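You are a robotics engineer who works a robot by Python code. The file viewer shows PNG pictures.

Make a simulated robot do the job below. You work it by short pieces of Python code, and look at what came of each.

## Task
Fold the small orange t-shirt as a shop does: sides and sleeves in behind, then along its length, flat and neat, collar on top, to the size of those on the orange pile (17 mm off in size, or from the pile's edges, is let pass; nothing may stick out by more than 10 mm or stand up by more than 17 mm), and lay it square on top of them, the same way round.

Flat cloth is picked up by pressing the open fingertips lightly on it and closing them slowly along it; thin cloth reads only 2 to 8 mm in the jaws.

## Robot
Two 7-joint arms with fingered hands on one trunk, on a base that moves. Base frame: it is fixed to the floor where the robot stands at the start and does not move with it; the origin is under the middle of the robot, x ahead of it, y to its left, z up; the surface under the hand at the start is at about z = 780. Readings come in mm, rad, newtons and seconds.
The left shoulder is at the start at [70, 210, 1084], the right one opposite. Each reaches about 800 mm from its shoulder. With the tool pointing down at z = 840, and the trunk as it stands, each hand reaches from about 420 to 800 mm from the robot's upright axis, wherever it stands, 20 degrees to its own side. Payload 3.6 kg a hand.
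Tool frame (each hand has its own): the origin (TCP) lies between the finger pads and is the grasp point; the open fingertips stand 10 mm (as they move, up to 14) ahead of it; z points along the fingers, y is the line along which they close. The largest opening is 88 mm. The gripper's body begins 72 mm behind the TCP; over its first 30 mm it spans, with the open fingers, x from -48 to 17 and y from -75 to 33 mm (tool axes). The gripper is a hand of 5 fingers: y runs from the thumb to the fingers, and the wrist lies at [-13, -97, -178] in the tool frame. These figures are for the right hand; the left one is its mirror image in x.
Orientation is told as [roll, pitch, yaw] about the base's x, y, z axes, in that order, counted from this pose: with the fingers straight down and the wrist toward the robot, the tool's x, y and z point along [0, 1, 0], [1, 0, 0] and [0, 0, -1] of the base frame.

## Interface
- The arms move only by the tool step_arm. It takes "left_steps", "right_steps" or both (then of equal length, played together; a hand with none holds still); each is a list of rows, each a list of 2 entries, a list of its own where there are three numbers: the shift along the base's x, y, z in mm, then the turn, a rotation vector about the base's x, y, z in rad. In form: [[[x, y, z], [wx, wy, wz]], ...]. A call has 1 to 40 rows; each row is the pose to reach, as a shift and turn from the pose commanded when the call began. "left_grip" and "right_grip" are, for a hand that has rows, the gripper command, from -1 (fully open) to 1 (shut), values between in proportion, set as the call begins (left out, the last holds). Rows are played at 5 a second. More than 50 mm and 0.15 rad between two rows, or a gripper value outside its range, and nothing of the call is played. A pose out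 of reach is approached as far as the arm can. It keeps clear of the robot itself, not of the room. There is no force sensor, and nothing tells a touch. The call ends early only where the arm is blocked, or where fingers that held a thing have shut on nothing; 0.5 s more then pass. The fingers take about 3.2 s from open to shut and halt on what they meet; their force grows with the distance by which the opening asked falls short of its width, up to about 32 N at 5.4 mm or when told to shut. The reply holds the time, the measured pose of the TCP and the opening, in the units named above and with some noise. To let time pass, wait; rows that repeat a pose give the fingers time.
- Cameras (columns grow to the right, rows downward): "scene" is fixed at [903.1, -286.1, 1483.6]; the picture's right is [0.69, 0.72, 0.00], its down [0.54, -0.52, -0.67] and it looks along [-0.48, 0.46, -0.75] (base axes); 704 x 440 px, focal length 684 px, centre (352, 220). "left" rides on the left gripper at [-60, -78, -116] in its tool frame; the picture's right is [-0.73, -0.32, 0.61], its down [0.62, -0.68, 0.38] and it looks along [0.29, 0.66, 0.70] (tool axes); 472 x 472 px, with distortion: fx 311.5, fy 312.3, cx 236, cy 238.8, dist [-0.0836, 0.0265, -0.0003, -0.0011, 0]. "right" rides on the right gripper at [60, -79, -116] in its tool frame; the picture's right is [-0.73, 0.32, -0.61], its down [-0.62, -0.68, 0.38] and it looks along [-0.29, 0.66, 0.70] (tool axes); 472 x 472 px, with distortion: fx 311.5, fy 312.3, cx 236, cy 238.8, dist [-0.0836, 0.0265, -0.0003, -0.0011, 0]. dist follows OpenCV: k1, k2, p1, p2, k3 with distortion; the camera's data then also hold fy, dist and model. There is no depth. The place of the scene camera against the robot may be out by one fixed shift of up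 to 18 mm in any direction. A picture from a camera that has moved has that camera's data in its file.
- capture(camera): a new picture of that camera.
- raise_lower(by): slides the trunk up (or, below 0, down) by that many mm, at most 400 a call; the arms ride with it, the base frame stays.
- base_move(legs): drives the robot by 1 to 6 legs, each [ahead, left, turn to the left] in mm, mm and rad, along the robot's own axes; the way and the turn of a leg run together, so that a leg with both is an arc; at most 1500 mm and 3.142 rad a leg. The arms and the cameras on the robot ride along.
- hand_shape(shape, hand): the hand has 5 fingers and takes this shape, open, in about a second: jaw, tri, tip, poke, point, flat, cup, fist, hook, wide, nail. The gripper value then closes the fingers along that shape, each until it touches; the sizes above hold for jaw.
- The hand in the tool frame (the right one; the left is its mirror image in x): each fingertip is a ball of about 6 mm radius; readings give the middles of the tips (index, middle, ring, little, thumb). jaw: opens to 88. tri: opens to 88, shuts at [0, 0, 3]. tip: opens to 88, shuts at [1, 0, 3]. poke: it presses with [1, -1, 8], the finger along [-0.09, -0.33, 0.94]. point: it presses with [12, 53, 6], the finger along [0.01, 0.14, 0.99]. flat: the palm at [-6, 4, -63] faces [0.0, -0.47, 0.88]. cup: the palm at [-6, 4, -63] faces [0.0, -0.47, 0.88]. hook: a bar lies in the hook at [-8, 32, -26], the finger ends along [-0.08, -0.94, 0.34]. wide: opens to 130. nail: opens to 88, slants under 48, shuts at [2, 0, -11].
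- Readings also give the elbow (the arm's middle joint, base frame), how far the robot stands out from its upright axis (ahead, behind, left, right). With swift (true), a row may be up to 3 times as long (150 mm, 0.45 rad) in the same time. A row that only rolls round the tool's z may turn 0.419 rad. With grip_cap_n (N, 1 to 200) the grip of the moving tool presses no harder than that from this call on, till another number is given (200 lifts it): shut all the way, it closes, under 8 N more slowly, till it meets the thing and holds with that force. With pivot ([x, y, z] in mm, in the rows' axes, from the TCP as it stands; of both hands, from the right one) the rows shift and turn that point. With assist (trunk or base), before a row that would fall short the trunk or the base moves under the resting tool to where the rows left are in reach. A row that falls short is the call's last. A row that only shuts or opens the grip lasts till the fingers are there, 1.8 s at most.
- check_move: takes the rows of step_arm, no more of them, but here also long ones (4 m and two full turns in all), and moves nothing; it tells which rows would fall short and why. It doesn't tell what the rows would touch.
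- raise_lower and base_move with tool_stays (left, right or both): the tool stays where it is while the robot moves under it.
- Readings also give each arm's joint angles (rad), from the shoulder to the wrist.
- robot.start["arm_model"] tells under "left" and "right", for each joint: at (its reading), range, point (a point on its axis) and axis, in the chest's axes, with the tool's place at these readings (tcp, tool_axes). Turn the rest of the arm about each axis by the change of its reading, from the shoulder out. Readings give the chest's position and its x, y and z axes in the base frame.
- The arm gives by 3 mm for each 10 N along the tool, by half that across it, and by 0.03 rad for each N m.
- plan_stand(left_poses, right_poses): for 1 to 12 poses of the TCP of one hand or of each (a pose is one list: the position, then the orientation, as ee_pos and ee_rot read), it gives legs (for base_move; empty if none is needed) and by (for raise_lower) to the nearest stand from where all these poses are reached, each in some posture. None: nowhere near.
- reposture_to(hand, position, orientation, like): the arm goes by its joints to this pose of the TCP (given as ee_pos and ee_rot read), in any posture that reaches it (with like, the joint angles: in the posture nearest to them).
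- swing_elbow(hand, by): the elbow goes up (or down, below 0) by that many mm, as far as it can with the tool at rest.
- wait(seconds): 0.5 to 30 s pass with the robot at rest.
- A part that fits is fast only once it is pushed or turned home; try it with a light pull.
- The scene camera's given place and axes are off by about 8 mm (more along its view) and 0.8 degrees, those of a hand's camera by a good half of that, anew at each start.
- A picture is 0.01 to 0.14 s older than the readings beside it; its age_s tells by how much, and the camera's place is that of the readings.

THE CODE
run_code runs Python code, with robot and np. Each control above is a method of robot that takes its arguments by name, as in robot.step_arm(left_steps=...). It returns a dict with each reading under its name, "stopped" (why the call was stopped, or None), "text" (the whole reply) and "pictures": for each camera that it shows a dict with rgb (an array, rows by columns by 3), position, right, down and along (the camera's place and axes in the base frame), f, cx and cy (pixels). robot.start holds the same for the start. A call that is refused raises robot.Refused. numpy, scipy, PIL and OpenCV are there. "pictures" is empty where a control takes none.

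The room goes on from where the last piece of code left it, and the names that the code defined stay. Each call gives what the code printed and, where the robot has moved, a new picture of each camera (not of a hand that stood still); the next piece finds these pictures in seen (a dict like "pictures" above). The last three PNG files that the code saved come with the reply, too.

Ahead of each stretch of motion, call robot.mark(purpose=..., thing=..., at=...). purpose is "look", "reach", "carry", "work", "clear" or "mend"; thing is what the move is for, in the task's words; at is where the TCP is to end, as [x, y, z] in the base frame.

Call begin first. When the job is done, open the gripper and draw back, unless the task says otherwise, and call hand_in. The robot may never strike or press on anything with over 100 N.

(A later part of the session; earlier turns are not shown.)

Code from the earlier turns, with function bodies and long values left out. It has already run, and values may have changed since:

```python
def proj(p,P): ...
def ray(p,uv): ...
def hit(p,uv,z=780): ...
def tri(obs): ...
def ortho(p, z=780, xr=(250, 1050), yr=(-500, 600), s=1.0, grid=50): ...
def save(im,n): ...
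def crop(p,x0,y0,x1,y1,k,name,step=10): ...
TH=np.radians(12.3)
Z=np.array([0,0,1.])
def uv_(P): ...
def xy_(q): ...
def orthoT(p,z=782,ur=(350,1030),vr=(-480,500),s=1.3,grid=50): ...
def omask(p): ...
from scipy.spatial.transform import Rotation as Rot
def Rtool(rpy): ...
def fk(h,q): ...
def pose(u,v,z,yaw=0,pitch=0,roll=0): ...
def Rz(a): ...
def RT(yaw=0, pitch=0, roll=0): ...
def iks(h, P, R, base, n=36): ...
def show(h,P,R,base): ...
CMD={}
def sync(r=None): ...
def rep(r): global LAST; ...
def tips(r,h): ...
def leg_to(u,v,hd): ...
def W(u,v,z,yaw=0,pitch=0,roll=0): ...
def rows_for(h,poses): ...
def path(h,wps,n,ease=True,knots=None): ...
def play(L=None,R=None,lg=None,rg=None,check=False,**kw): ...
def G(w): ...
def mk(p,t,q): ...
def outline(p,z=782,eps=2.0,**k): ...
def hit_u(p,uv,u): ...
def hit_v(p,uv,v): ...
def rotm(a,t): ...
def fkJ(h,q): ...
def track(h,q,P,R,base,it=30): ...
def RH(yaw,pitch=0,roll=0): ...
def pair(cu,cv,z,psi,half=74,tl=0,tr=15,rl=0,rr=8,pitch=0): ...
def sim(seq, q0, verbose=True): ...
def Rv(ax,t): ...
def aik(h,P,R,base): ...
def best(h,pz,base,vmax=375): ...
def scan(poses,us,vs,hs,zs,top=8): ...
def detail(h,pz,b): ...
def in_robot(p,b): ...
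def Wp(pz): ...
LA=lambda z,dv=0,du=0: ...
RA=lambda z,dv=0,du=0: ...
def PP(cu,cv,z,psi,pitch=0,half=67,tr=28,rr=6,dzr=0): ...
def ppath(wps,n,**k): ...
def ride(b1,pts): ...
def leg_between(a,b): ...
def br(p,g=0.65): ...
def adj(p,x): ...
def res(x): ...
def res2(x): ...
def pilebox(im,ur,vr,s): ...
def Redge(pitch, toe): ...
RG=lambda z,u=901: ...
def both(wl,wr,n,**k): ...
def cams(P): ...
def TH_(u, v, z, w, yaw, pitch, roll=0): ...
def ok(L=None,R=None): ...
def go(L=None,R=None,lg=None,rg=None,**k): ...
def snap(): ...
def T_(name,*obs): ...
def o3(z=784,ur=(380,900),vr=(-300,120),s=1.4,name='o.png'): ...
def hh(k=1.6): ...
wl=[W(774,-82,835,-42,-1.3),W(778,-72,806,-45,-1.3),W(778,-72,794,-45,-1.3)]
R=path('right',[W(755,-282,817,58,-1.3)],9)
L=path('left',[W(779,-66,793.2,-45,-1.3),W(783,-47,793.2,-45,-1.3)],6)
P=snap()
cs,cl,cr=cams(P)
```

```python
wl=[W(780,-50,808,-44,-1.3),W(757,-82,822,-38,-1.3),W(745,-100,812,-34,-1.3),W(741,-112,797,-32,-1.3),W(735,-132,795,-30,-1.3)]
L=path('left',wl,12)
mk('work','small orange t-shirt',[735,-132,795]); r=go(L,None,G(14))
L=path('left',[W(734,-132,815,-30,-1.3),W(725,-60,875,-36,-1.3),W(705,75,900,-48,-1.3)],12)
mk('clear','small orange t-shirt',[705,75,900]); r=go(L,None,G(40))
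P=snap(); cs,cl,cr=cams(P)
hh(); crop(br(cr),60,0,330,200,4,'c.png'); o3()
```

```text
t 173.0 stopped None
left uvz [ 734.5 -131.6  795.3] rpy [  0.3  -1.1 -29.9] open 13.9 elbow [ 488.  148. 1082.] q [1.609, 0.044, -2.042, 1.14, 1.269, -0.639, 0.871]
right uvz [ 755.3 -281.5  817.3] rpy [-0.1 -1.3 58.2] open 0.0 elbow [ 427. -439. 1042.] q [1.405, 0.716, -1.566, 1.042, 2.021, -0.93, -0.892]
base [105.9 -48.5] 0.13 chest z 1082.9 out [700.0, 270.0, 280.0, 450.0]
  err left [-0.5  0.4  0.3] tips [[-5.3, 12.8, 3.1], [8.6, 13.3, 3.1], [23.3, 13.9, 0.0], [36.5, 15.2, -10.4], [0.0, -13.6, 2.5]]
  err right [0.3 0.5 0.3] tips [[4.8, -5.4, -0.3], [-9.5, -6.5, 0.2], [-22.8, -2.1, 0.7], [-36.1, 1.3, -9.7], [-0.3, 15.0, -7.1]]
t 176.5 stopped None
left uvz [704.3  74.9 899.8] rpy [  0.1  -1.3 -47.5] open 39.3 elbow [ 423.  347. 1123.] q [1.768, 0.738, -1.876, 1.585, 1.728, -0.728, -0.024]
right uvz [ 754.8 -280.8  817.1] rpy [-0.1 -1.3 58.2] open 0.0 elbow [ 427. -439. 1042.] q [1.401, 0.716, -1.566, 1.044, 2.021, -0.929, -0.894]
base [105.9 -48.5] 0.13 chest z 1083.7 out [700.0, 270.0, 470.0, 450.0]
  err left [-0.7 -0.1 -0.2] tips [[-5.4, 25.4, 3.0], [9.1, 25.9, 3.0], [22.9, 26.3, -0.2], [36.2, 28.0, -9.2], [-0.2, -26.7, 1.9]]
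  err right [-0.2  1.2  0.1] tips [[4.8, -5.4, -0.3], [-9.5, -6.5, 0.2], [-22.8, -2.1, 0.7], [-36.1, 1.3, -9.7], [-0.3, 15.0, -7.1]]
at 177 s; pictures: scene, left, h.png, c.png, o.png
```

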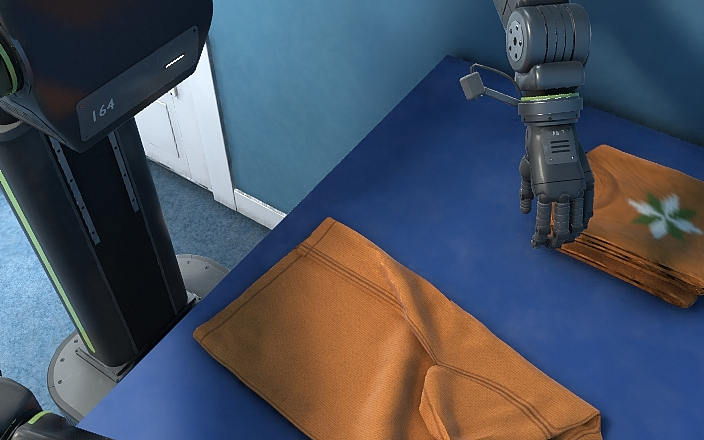

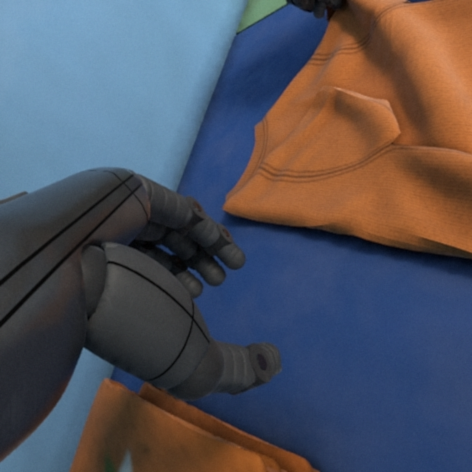

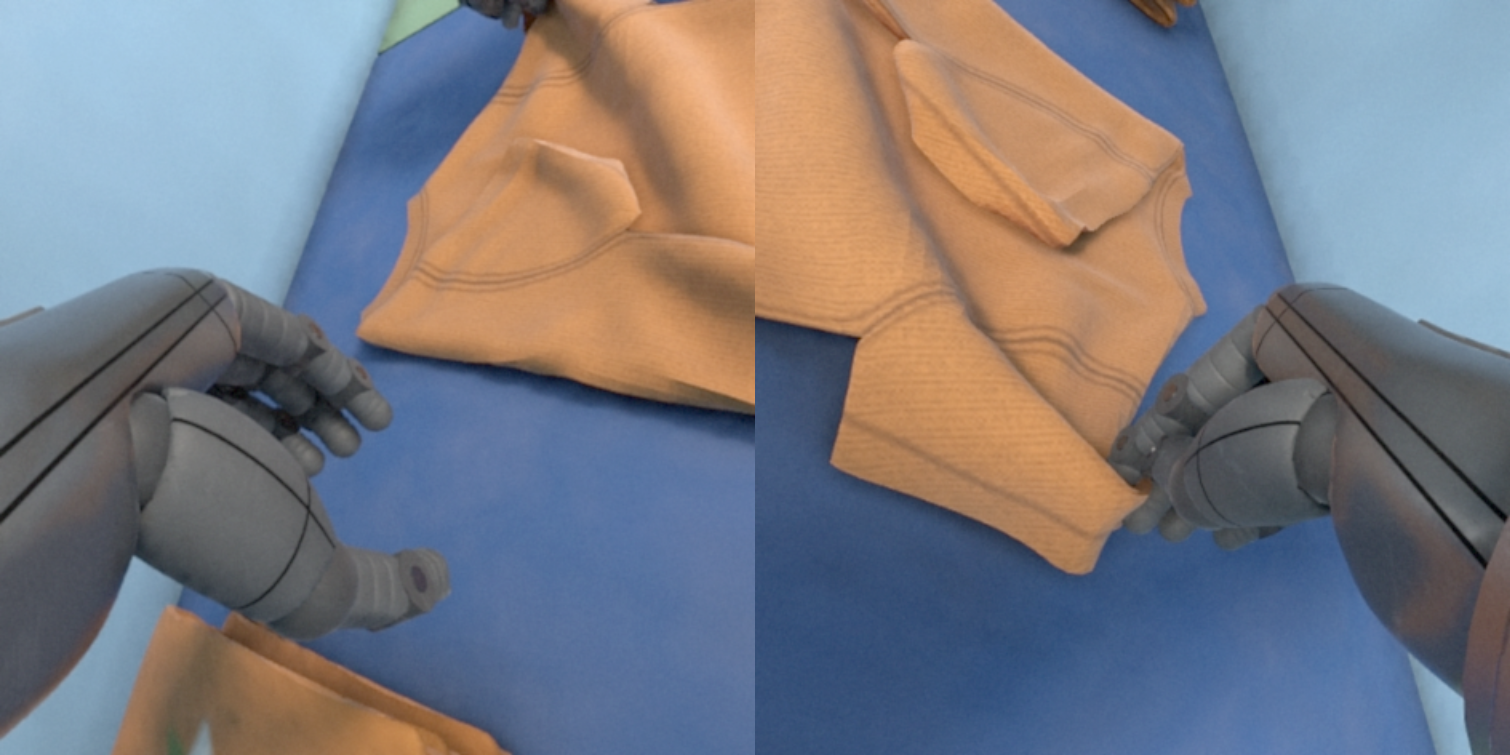

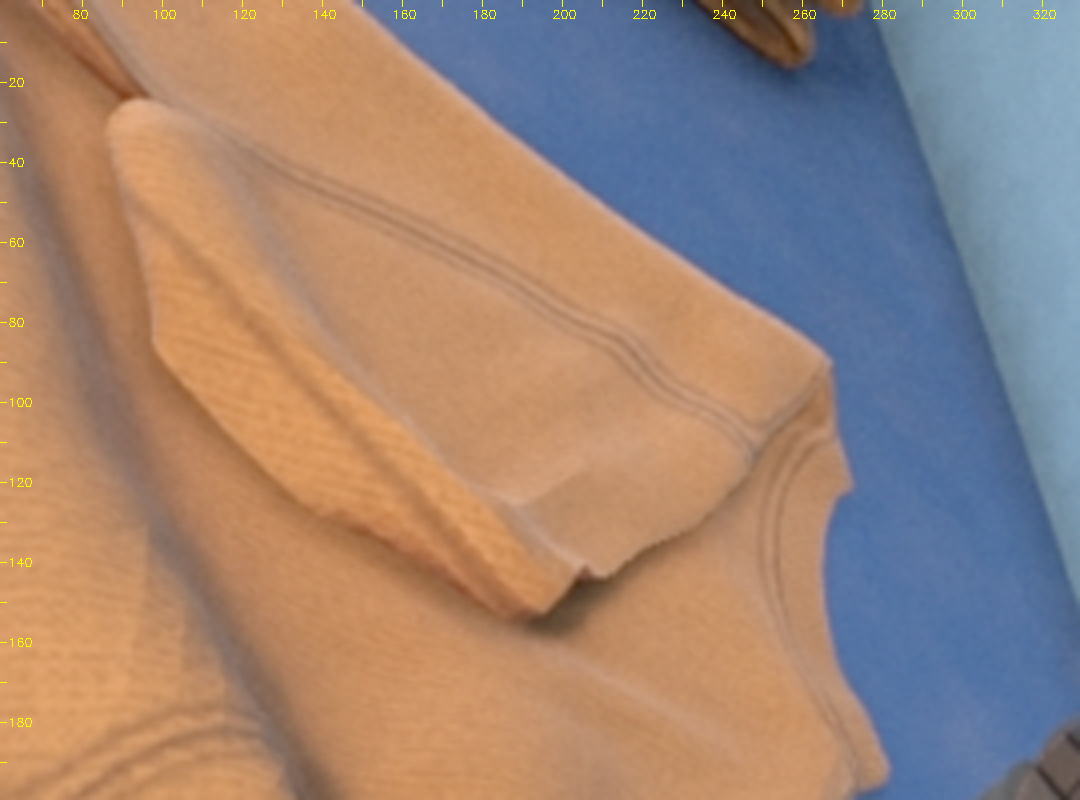

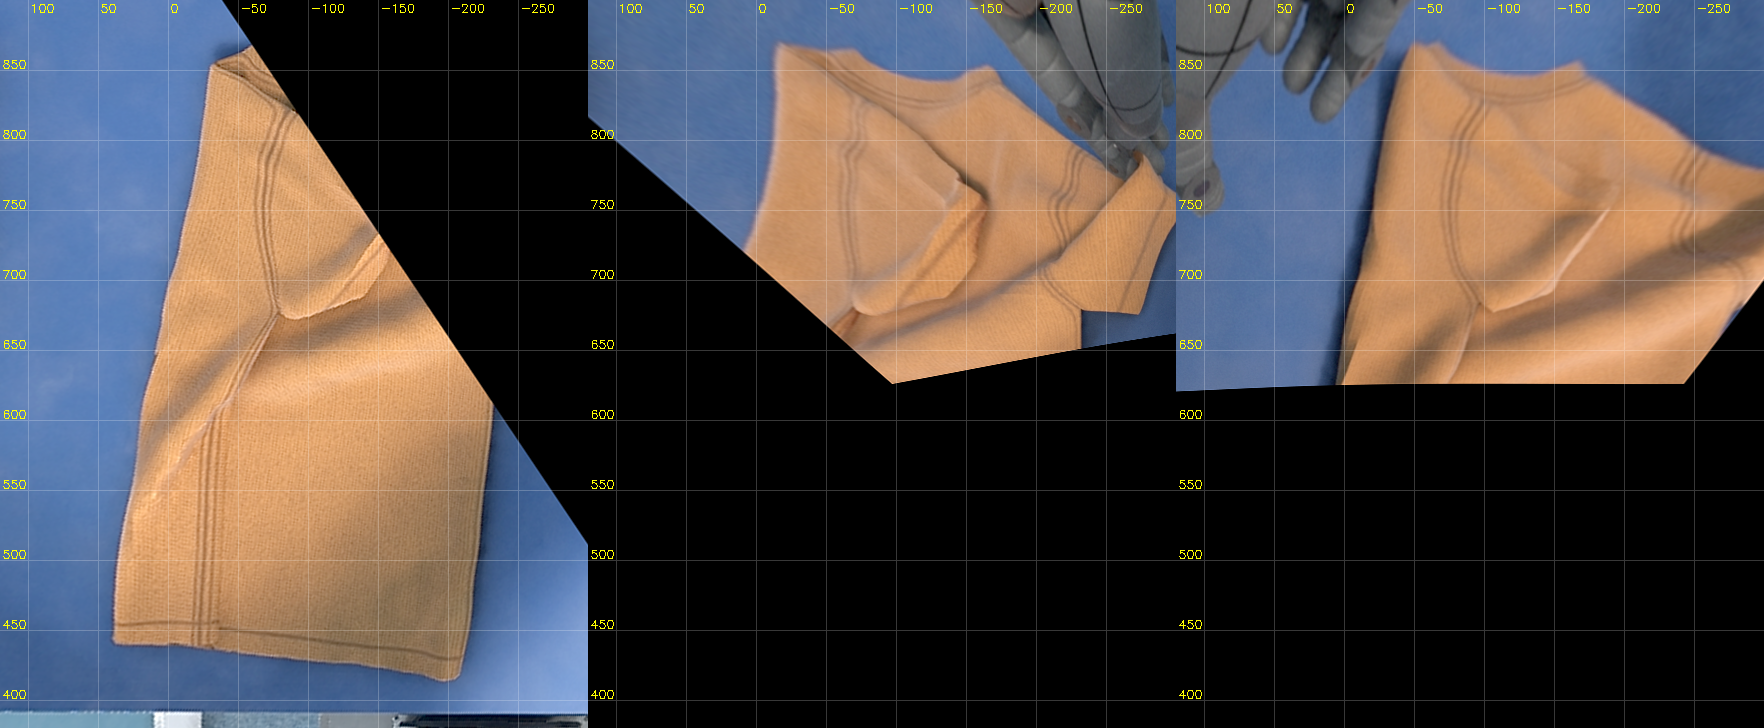

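```python
b=(106,-48.5,0.1,1083)
for bb in [(106,-48.5,0,1083),(60,-90,-15,1083),(80,-110,-20,1083),(40,-130,-10,1083)]:
    print('base',bb)
    for nm,h,p in [('Lpick-60','left',(445,-195,790,-60,-1)),('Lpick-80','left',(445,-195,790,-80,-1)),('Lpick-100','left',(445,-195,790,-100,-1)),('Lend-80','left',(465,-60,800,-80,-1)),('Rnow','right',(755,-281,817,58,-1)),('Rend','right',(782,-106,815,50,-1))]:
        print(nm,end=''); detail(h,(np.array(p[:3],float),RT(p[3],p[4],0)),bb)
for yaw in (-60,-80):
    Lp=path('left',[W(600,-40,900,-55,-1.3),W(445,-195,860,yaw,-1.3),W(445,-195,790,yaw,-1.3)],24)
    print(yaw,robot.check_move(left_steps=rows_for('left',Lp))['text'][:600])
```

```text
base (106, -48.5, 0, 1083)
Lpick-60   left d=370 best 0.49@100 ok (np.int64(60), np.int64(145)) m110 0.44 q110 [ 1.7  0.  -2.   2.   0.7 -0.8  1.4] elbow v max 186 @110 148
Lpick-80   left d=387 best 0.58@90 ok (np.int64(50), np.int64(150)) m110 0.50 q110 [ 1.7  0.1 -2.   1.9  1.  -0.6  0.8] elbow v max 197 @110 164
Lpick-100   left d=415 best 0.59@85 ok (np.int64(50), np.int64(150)) m110 0.50 q110 [ 1.6  0.1 -2.   1.8  1.6 -0.5 -0.1] elbow v max 193 @110 165
Lend-80   left d=328 best 0.34@70 ok (np.int64(55), np.int64(135)) m110 0.34 q110 [ 1.7  0.6 -2.1  2.2  1.1 -0.5  0.5] elbow v max 329 @110 302
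Rnow   right d=558 best 0.58@110 ok (np.int64(50), np.int64(135)) m110 0.58 q110 [ 1.6  0.6 -2.   1.   2.4 -0.8 -1. ] 
Rend   right d=565 best 0.69@105 ok (np.int64(15), np.int64(135)) m110 0.61 q110 [ 1.6  0.3 -2.   0.9  2.1 -0.7 -0.5] 
base (60, -90, -15, 1083)
Lpick-60   left d=322 best 0.31@85 ok (np.int64(60), np.int64(135)) m110 0.31 q110 [ 1.7  0.5 -2.1  2.2  0.6 -0.8  1.4] elbow v max 187 @110 146
Lpick-80   left d=342 best 0.39@75 ok (np.int64(50), np.int64(130)) m110 0.39 q110 [ 1.7  0.6 -2.1  2.1  0.9 -0.6  0.8] elbow v max 198 @110 163
Lpick-100   left d=372 best 0.51@80 ok (np.int64(55), np.int64(130)) m110 0.48 q110 [ 1.7  0.6 -2.1  2.   1.5 -0.5 -0.1] elbow v max 192 @110 162
Lend-80   left d=305 best 0.24@65 ok (np.int64(55), np.int64(115)) m110 0.24 q110 [ 1.8  1.1 -2.3  2.3  1.2 -0.5  0.2] elbow v max 319 @110 297
Rnow   right OUT
Rend   right OUT
base (80, -110, -20, 1083)
Lpick-60   left d=278 best 0.14@70 ok (np.int64(65), np.int64(125)) m110 0.14 q110 [ 1.7  0.7 -2.2  2.4  0.5 -0.9  1.5] elbow v max 184 @110 134
Lpick-80   left d=299 best 0.22@65 ok (np.int64(55), np.int64(125)) m110 0.22 q110 [ 1.7  0.7 -2.2  2.3  0.7 -0.6  0.9] elbow v max 197 @110 156
Lpick-100   left d=328 best 0.33@70 ok (np.int64(55), np.int64(125)) m110 0.33 q110 [ 1.7  0.7 -2.2  2.2  1.3 -0.5  0.1] elbow v max 193 @110 159
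Lend-80   left d=268 best 0.10@60 ok (np.int64(60), np.int64(105)) m110 0.06 q110 [ 2.   1.3 -2.5  2.4  1.1 -0.5  0.2] elbow v max 318 @110 298
Rnow   right OUT
Rend   right OUT
base (40, -130, -10, 1083)
Lpick-60   left d=332 best 0.35@80 ok (np.int64(55), np.int64(130)) m110 0.35 q110 [ 1.7  0.6 -2.1  2.2  0.7 -0.7  1.2] elbow v max 190 @110 156
Lpick-80   left d=356 best 0.45@80 ok (np.int64(50), np.int64(130)) m110 0.45 q110 [ 1.7  0.6 -2.1  2.1  1.1 -0.5  0.5] elbow v max 195 @110 166
Lpick-100   left d=388 best 0.58@90 ok (np.int64(55), np.int64(130)) m110 0.49 q110 [ 1.7  0.6 -2.1  1.9  1.8 -0.5 -0.4] elbow v max 185 @110 160
Lend-80   left d=335 best 0.36@75 ok (np.int64(60), np.int64(115)) m110 0.34 q110 [ 1.8  1.  -2.2  2.2  1.6 -0.5 -0.2] elbow v max 300 @110 283
Rnow   right OUT
Rend   right OUT
-60 every row is in reach
left fingertips at the last pose, as now bent (base frame): [[490.0, -118.0, 788.0], [500.0, -109.0, 788.0], [510.0, -99.0, 791.0], [521.0, -92.0, 801.0], [458.0, -76.0, 787.0]]
-80 every row is in reach
left fingertips at the last pose, as now bent (base frame): [[481.0, -122.0, 788.0], [494.0, -116.0, 788.0], [507.0, -111.0, 791.0], [520.0, -108.0, 801.0], [466.0, -71.0, 787.0]]
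at 179 s; pictures: scene
```

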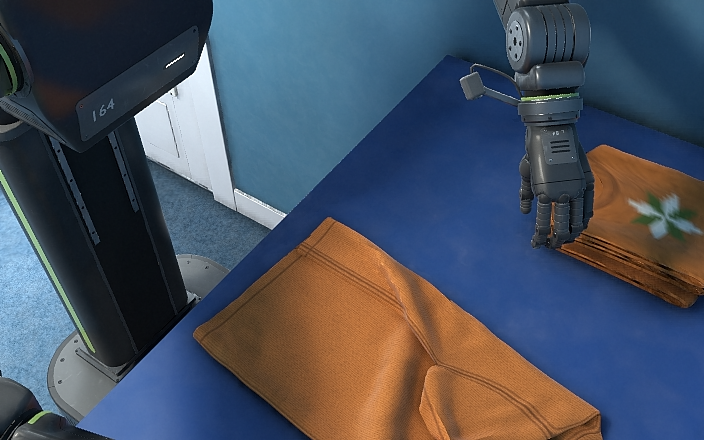

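```python
wl=[W(580,-55,893,-70,-1.3),W(460,-185,855,-92,-1.3),W(441,-205,815,-97,-1.3),W(440.4,-205.5,789,-97,-1.3)]
L=path('left',wl,22)
mk('reach','small orange t-shirt',[440,-205,789]); r=go(L,None,G(30))
P=snap(); cs,cl,cr=cams(P); print(tips(r,'left').round(1))
hh(); crop(br(cs),130,240,330,420,5,'c.png')
```

```text
t 183.6 stopped None
left uvz [ 439.6 -206.   791.5] rpy [  0.3  -1.1 -96.8] open 30.6 elbow [ 489.  162. 1082.] q [1.609, 0.089, -1.974, 1.862, 1.36, -0.518, 0.182]
right uvz [ 754.4 -281.4  817.4] rpy [-0.2 -1.3 58.2] open 0.0 elbow [ 427. -439. 1041.] q [1.405, 0.716, -1.566, 1.044, 2.021, -0.93, -0.892]
base [105.9 -48.5] 0.13 chest z 1081.9 out [700.0, 270.0, 280.0, 450.0]
  err left [-0.8 -0.5  2.5] tips [[-4.9, 20.1, 2.7], [9.1, 21.1, 2.7], [22.8, 20.4, 0.7], [35.8, 22.8, -9.5], [0.6, -22.1, 2.5]]
  err right [-0.6  0.6  0.4] tips [[4.8, -5.4, -0.3], [-9.5, -6.5, 0.2], [-22.8, -2.1, 0.7], [-36.1, 1.3, -9.7], [-0.3, 15.0, -7.1]]
[[ 432.4 -225.4  789.2]
 [ 446.2 -228.1  789.2]
 [ 459.8 -228.9  791.3]
 [ 472.4 -232.7  801.6]
 [ 442.8 -184.2  788.6]]
at 184 s; pictures: scene, left, h.png, c.png
```

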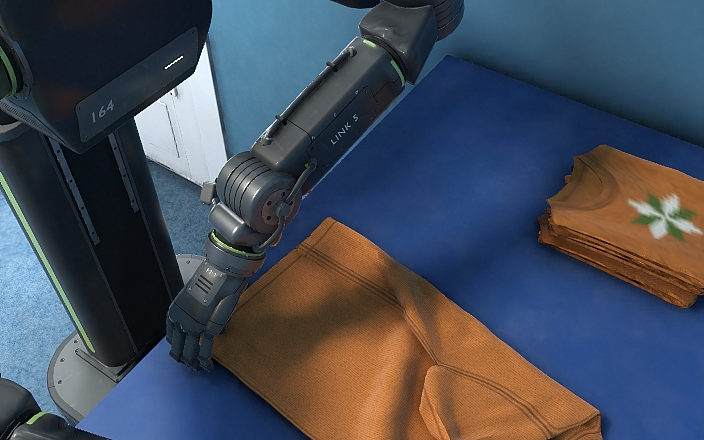

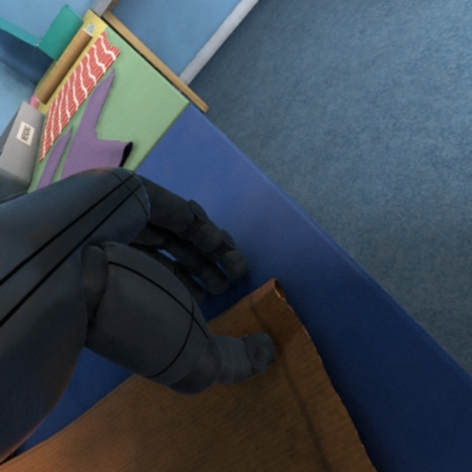

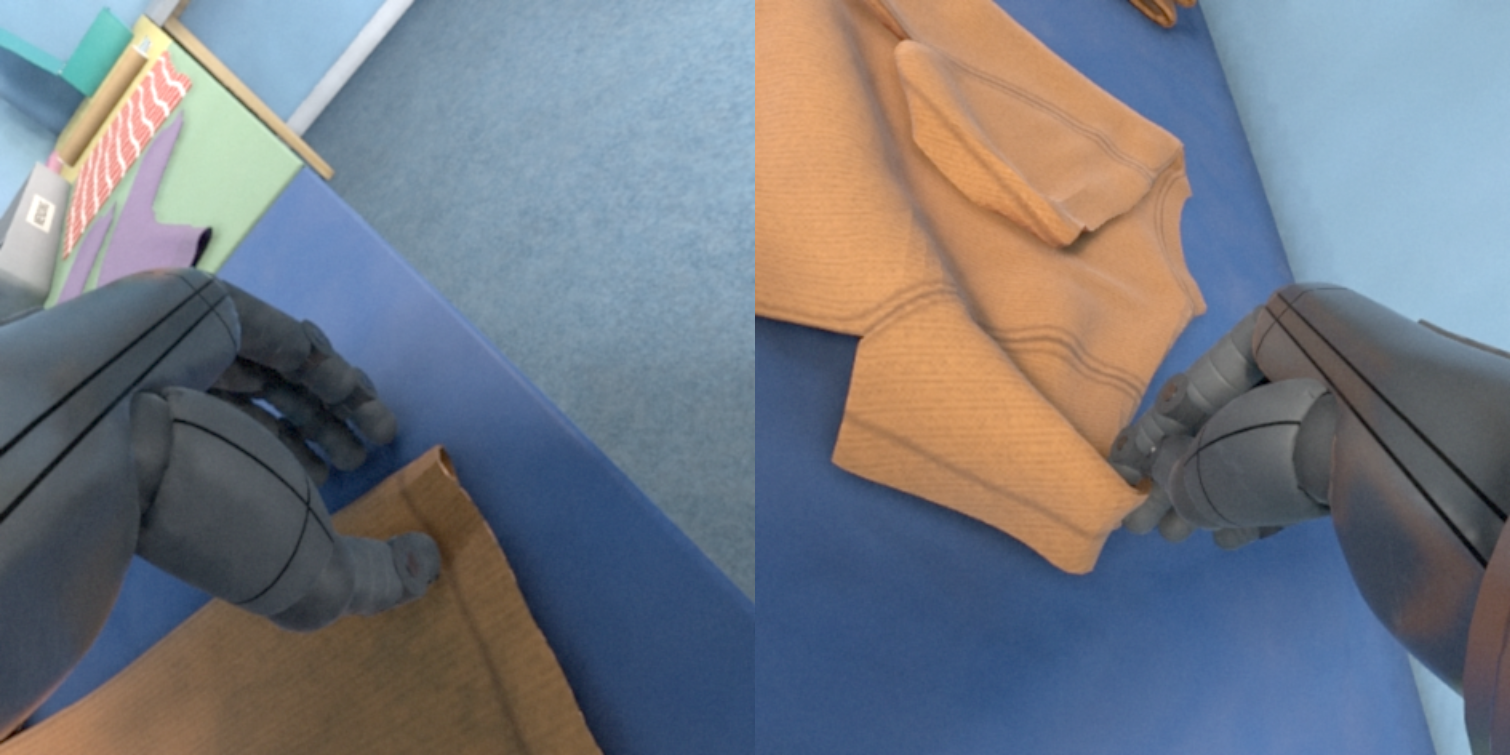

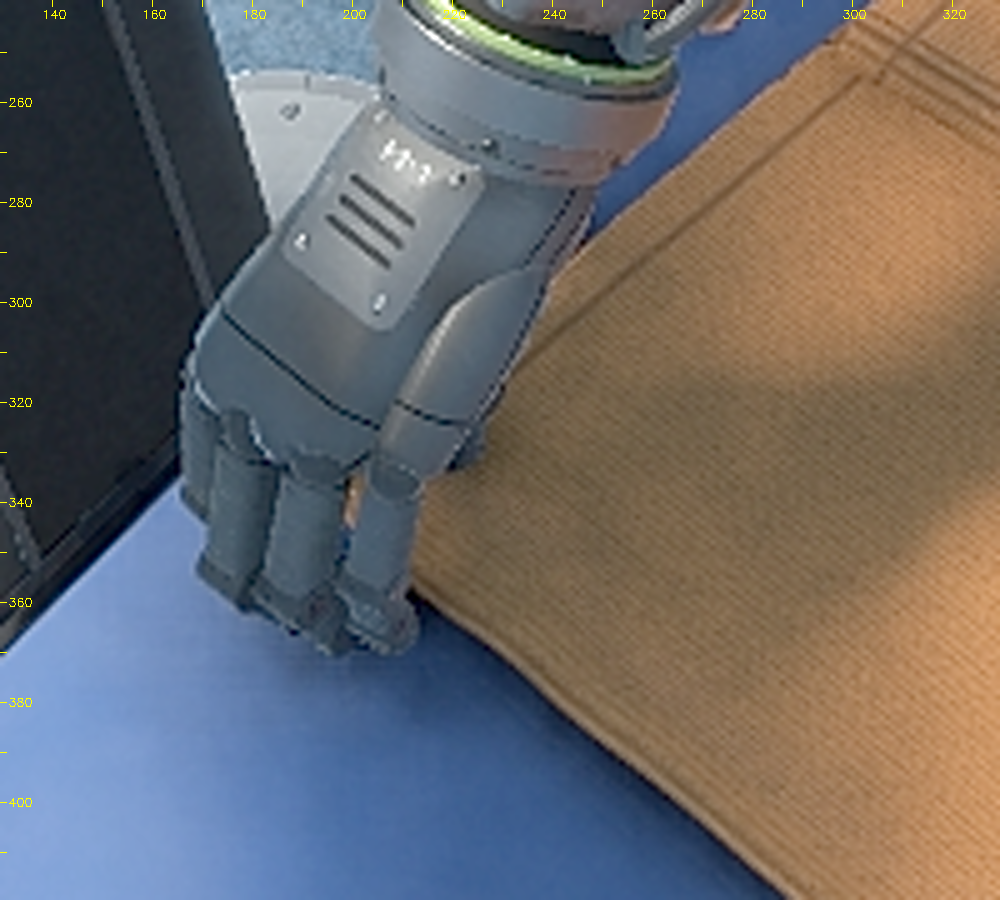

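```python
p,Rm=CMD['left']; yv=Rm[:,1]
L=[(p-yv*16*min(1,(i+1)/5)+Z*0.5*min(1,(i+1)/3),Rm) for i in range(8)]
mk('reach','small orange t-shirt',uv_(L[-1][0])); r=go(L,None,1)
P=snap(); cs,cl,cr=cams(P); print(tips(r,'left').round(1))
hh(); crop(br(cl),150,220,380,420,4,'c.png')
```

```text
t 185.8 stopped None
left uvz [ 442.4 -191.   791.9] rpy [  0.3  -1.3 -96.7] open 0.0 elbow [ 488.  177. 1083.] q [1.613, 0.138, -1.981, 1.901, 1.356, -0.511, 0.166]
right uvz [ 754.8 -281.3  816.9] rpy [-0.1 -1.3 58.2] open 0.0 elbow [ 427. -439. 1041.] q [1.405, 0.716, -1.566, 1.042, 2.021, -0.93, -0.892]
base [105.9 -48.5] 0.13 chest z 1081.7 out [700.0, 270.0, 290.0, 450.0]
  err left [ 0.  -1.4  2.8] tips [[-5.5, 5.2, 3.1], [9.1, 3.6, 4.7], [23.1, -1.0, 0.7], [36.3, 0.8, -9.6], [0.1, -6.6, 3.2]]
  err right [-0.2  0.7 -0.1] tips [[4.8, -5.4, -0.3], [-9.5, -6.5, 0.2], [-22.8, -2.1, 0.7], [-36.1, 1.3, -9.7], [-0.3, 15.0, -7.1]]
[[ 436.3 -195.6  788.9]
 [ 451.  -195.8  787.3]
 [ 465.4 -192.7  791.3]
 [ 478.3 -195.8  801.7]
 [ 443.2 -184.6  788.5]]
at 186 s; pictures: scene, left, h.png, c.png
```

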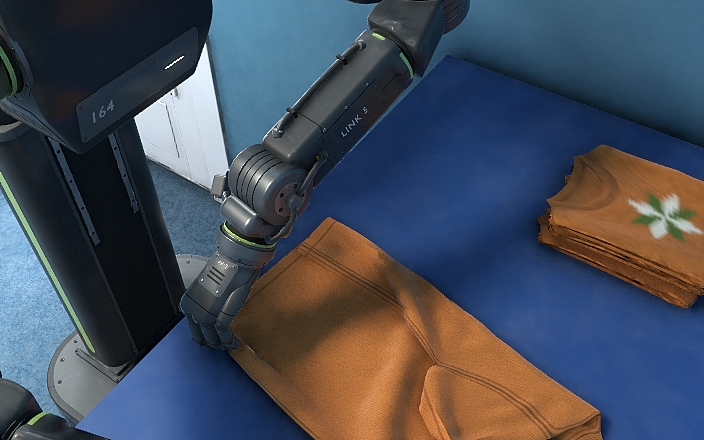

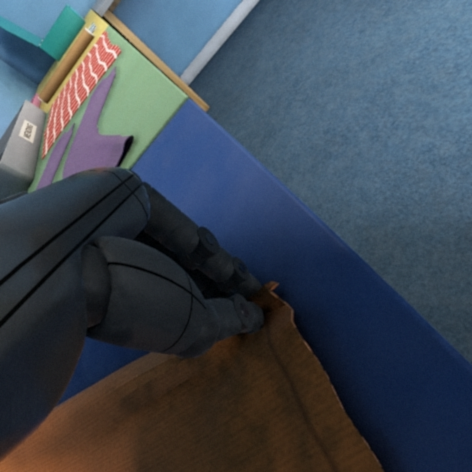

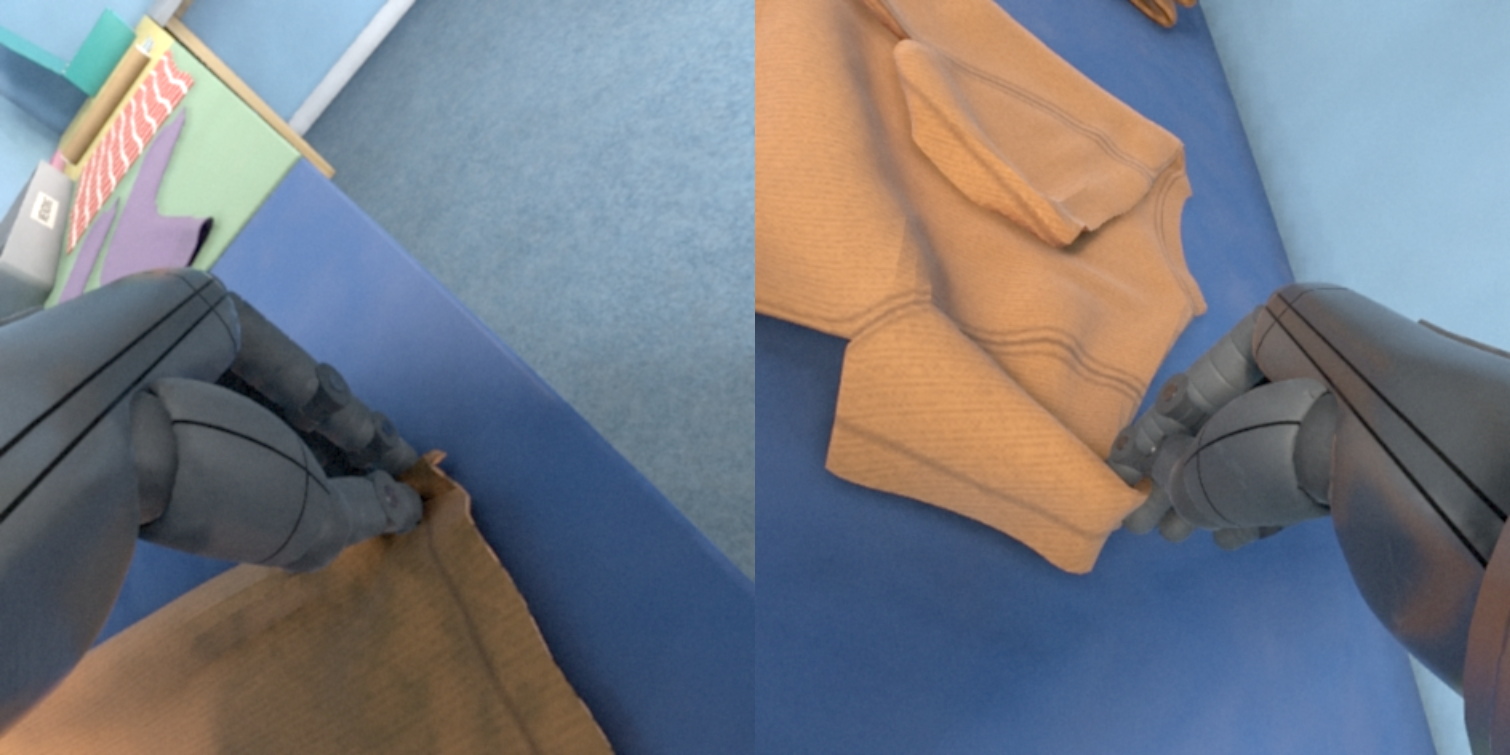

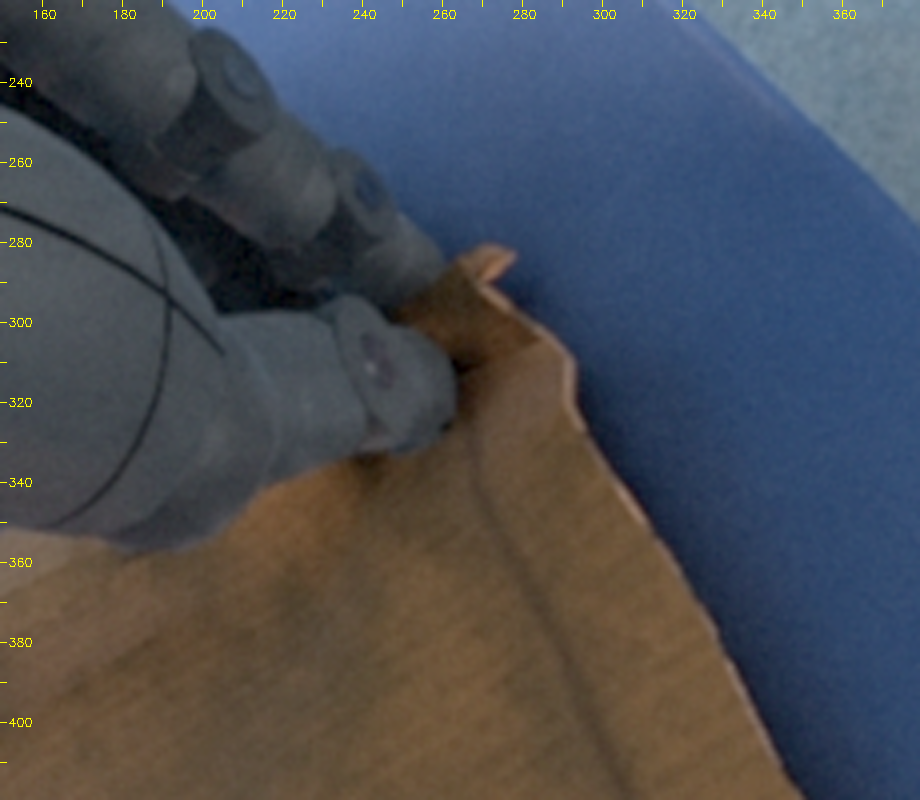

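```python
wl=[W(443,-186,808,-97,-3),W(448,-158,838,-97,-12)]
wr=[W(757,-268,846,56,-1.3),W(763,-228,882,52,-1.3)]
L=path('left',wl,8); R=path('right',wr,8)
mk('work','small orange t-shirt',[459,-82,803]); r=go(L,R)
P=snap(); cs,cl,cr=cams(P); print(tips(r,'left').round(1))
hh(); o3()
```

```text
t 188.1 stopped None
left uvz [ 448.2 -157.5  838.1] rpy [ -0.1 -11.9 -96.7] open 0.0 elbow [ 476.  247. 1092.] q [1.637, 0.375, -1.939, 2.053, 1.468, -0.384, -0.009]
right uvz [ 763.2 -227.2  882.1] rpy [-0.1 -1.  52.2] open 0.0 elbow [ 439. -427. 1076.] q [1.548, 0.668, -1.607, 1.169, 1.885, -0.916, -0.525]
base [105.9 -48.5] 0.13 chest z 1082.4 out [700.0, 270.0, 360.0, 440.0]
  err left [0.2 0.5 0.1] tips [[-5.5, 5.2, 3.1], [9.4, -0.3, 4.4], [23.1, -1.0, 0.7], [36.3, 0.8, -9.6], [-1.2, -5.2, 2.6]]
  err right [0.2 0.8 0.1] tips [[4.8, -5.4, -0.3], [-9.5, -6.5, 0.2], [-22.8, -2.1, 0.7], [-36.1, 1.3, -9.7], [-0.3, 15.0, -7.1]]
[[ 442.1 -162.5  836.2]
 [ 457.5 -159.2  833.7]
 [ 471.3 -159.4  837.2]
 [ 484.4 -160.6  847.6]
 [ 447.6 -152.8  834.5]]
at 188 s; pictures: scene, right, left, h.png, o.png
```

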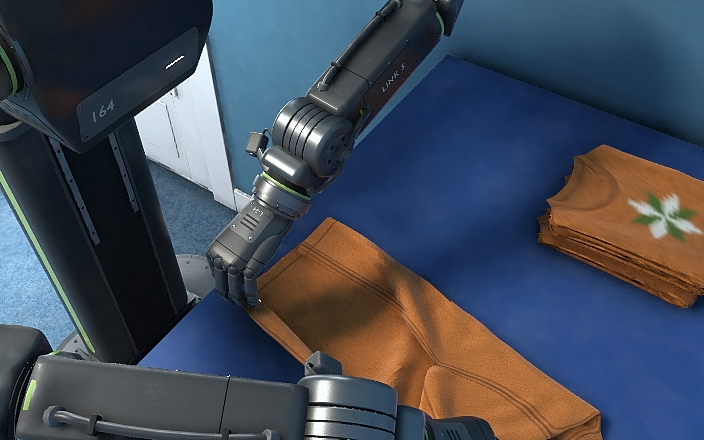

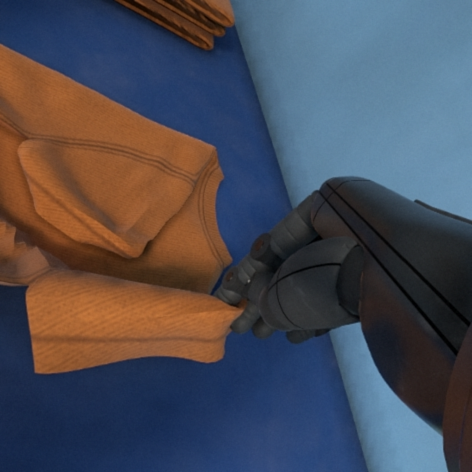

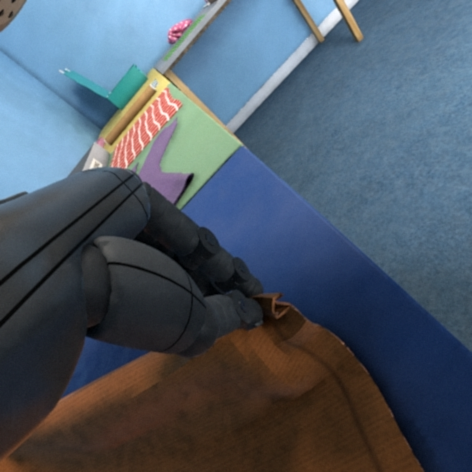

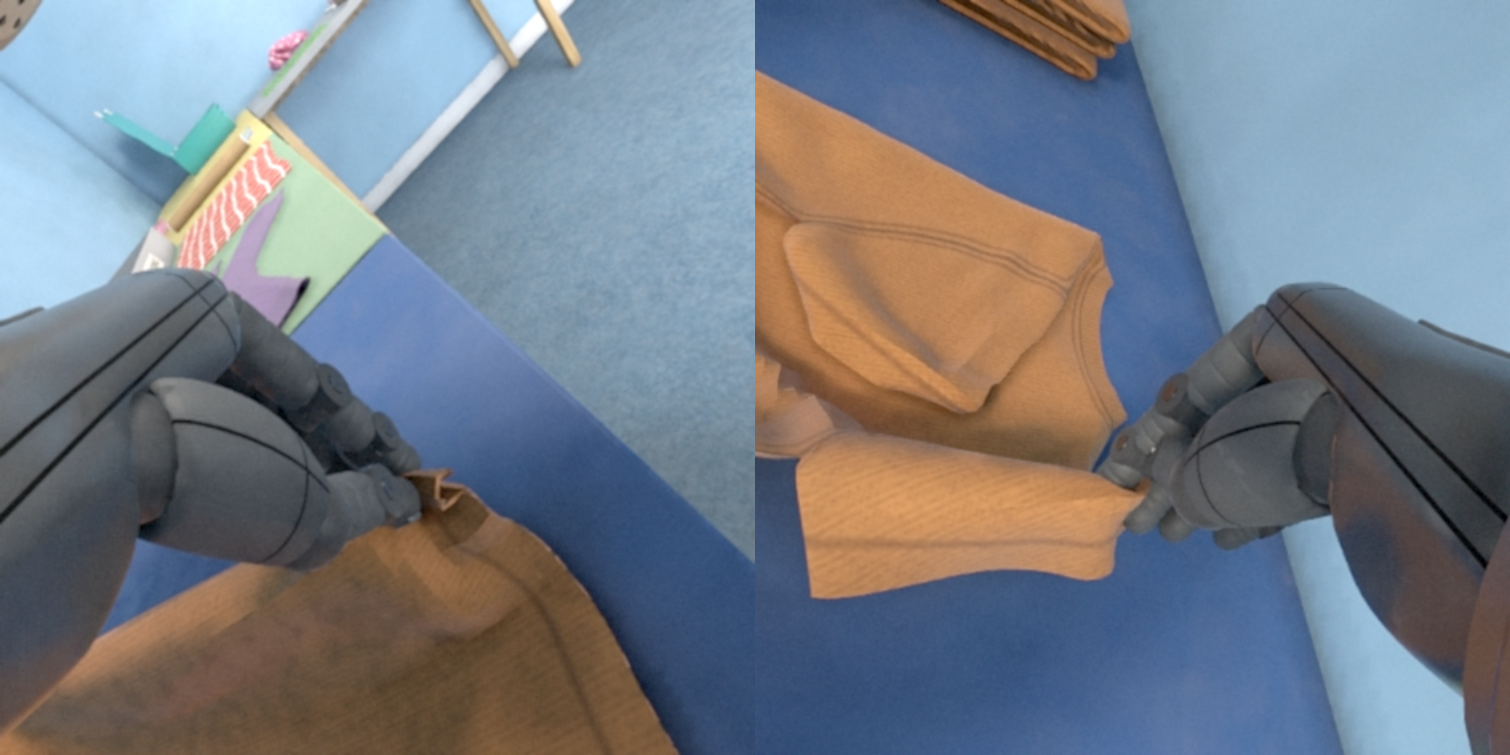

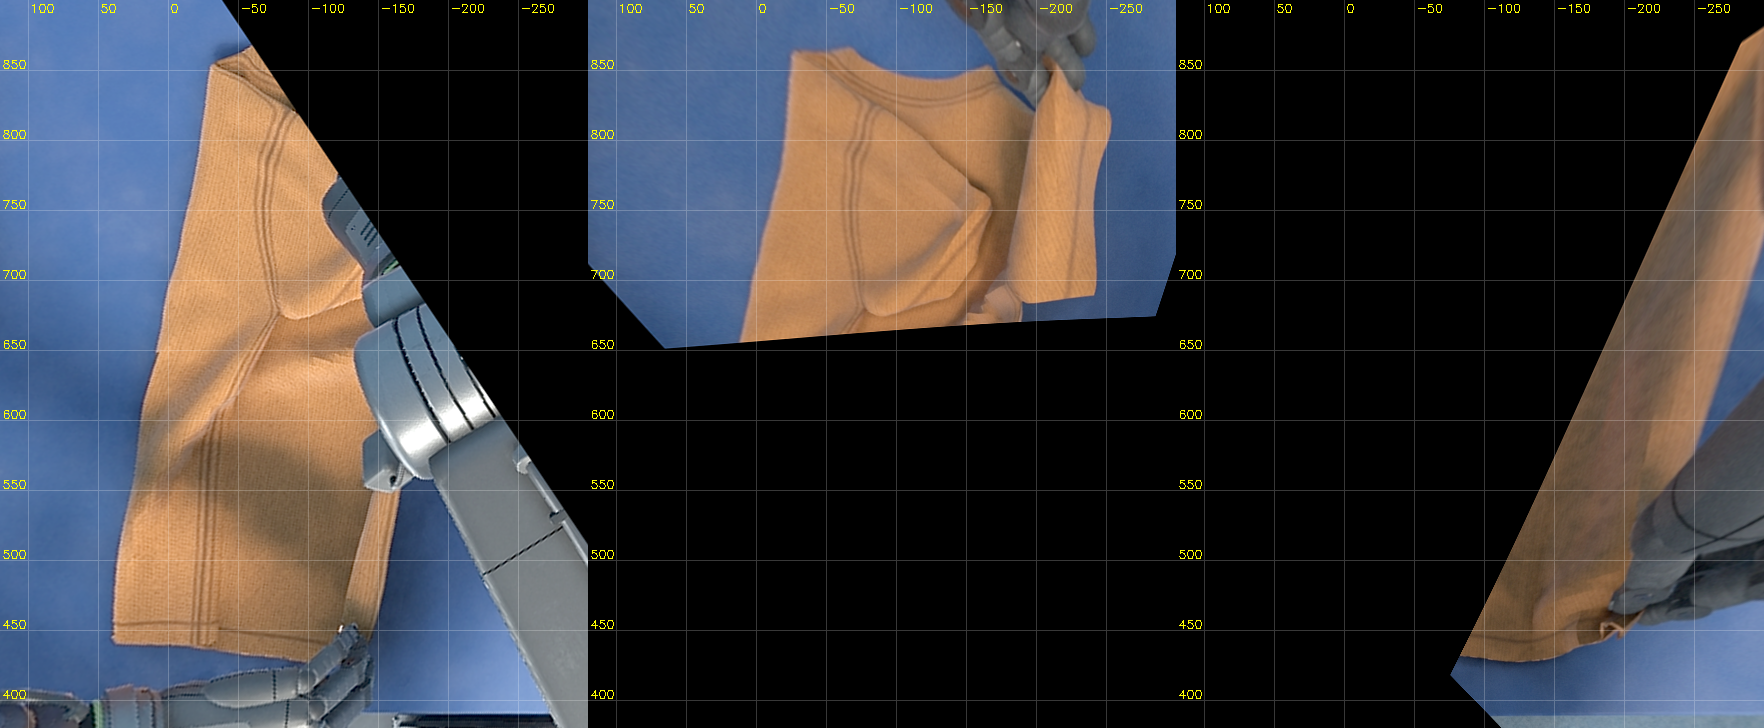

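```python
def WX(u,v,z,yaw,pitch,rx,ax=-9):
    a=np.array([np.cos(np.radians(ax)),np.sin(np.radians(ax)),0])
    return (xy_([u,v,z]),Rz(TH)@Rot.from_rotvec(a*np.radians(rx)).as_matrix()@RT(yaw,pitch,0))
wl=[W(452,-125,846,-97,-20),W(457,-96,828,-97,-28),W(459,-81,808,-97,-32)]
wr=[WX(769,-183,895,48,-1.3,-10),WX(776,-136,872,45,-1.3,-22),WX(781,-104,830,42,-1.3,-30)]
kn=np.array([0,.36,.7,1])
L=path('left',wl,12,knots=kn); R=path('right',wr,12,knots=kn)
r=go(L,R)
P=snap(); cs,cl,cr=cams(P); print(tips(r,'left').round(1))
hh(); o3()
```

```text
t 193.9 stopped None
left uvz [458.3 -81.1 807.6] rpy [  0.1 -32.2 -96.9] open 0.0 elbow [385. 359. 968.] q [1.058, 0.796, -1.576, 2.046, 2.11, -0.435, -1.143]
right uvz [ 781.  -103.4  830.2] rpy [-20.1  21.8  38.6] open 0.0 elbow [ 488. -242. 1082.] q [1.599, 0.033, -1.922, 0.759, 1.525, -1.082, -0.044]
base [105.9 -48.5] 0.13 chest z 1083.5 out [720.0, 270.0, 470.0, 270.0]
  err left [-0.7 -0.1 -0.4] tips [[-5.5, 5.2, 3.1], [9.4, -0.3, 4.4], [23.1, -1.0, 0.7], [36.3, 0.8, -9.6], [-1.2, -5.2, 2.6]]
  err right [-0.   0.6  0.2] tips [[4.8, -5.4, -0.3], [-9.5, -6.5, 0.2], [-22.8, -2.1, 0.7], [-36.1, 1.3, -9.7], [-0.3, 15.0, -7.1]]
[[452.2 -86.5 807.7]
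 [467.4 -84.3 803.7]
 [481.3 -83.4 806.5]
 [494.9 -81.  816.2]
 [457.5 -78.  802.6]]
at 194 s; pictures: scene, right, left, h.png, o.png
```

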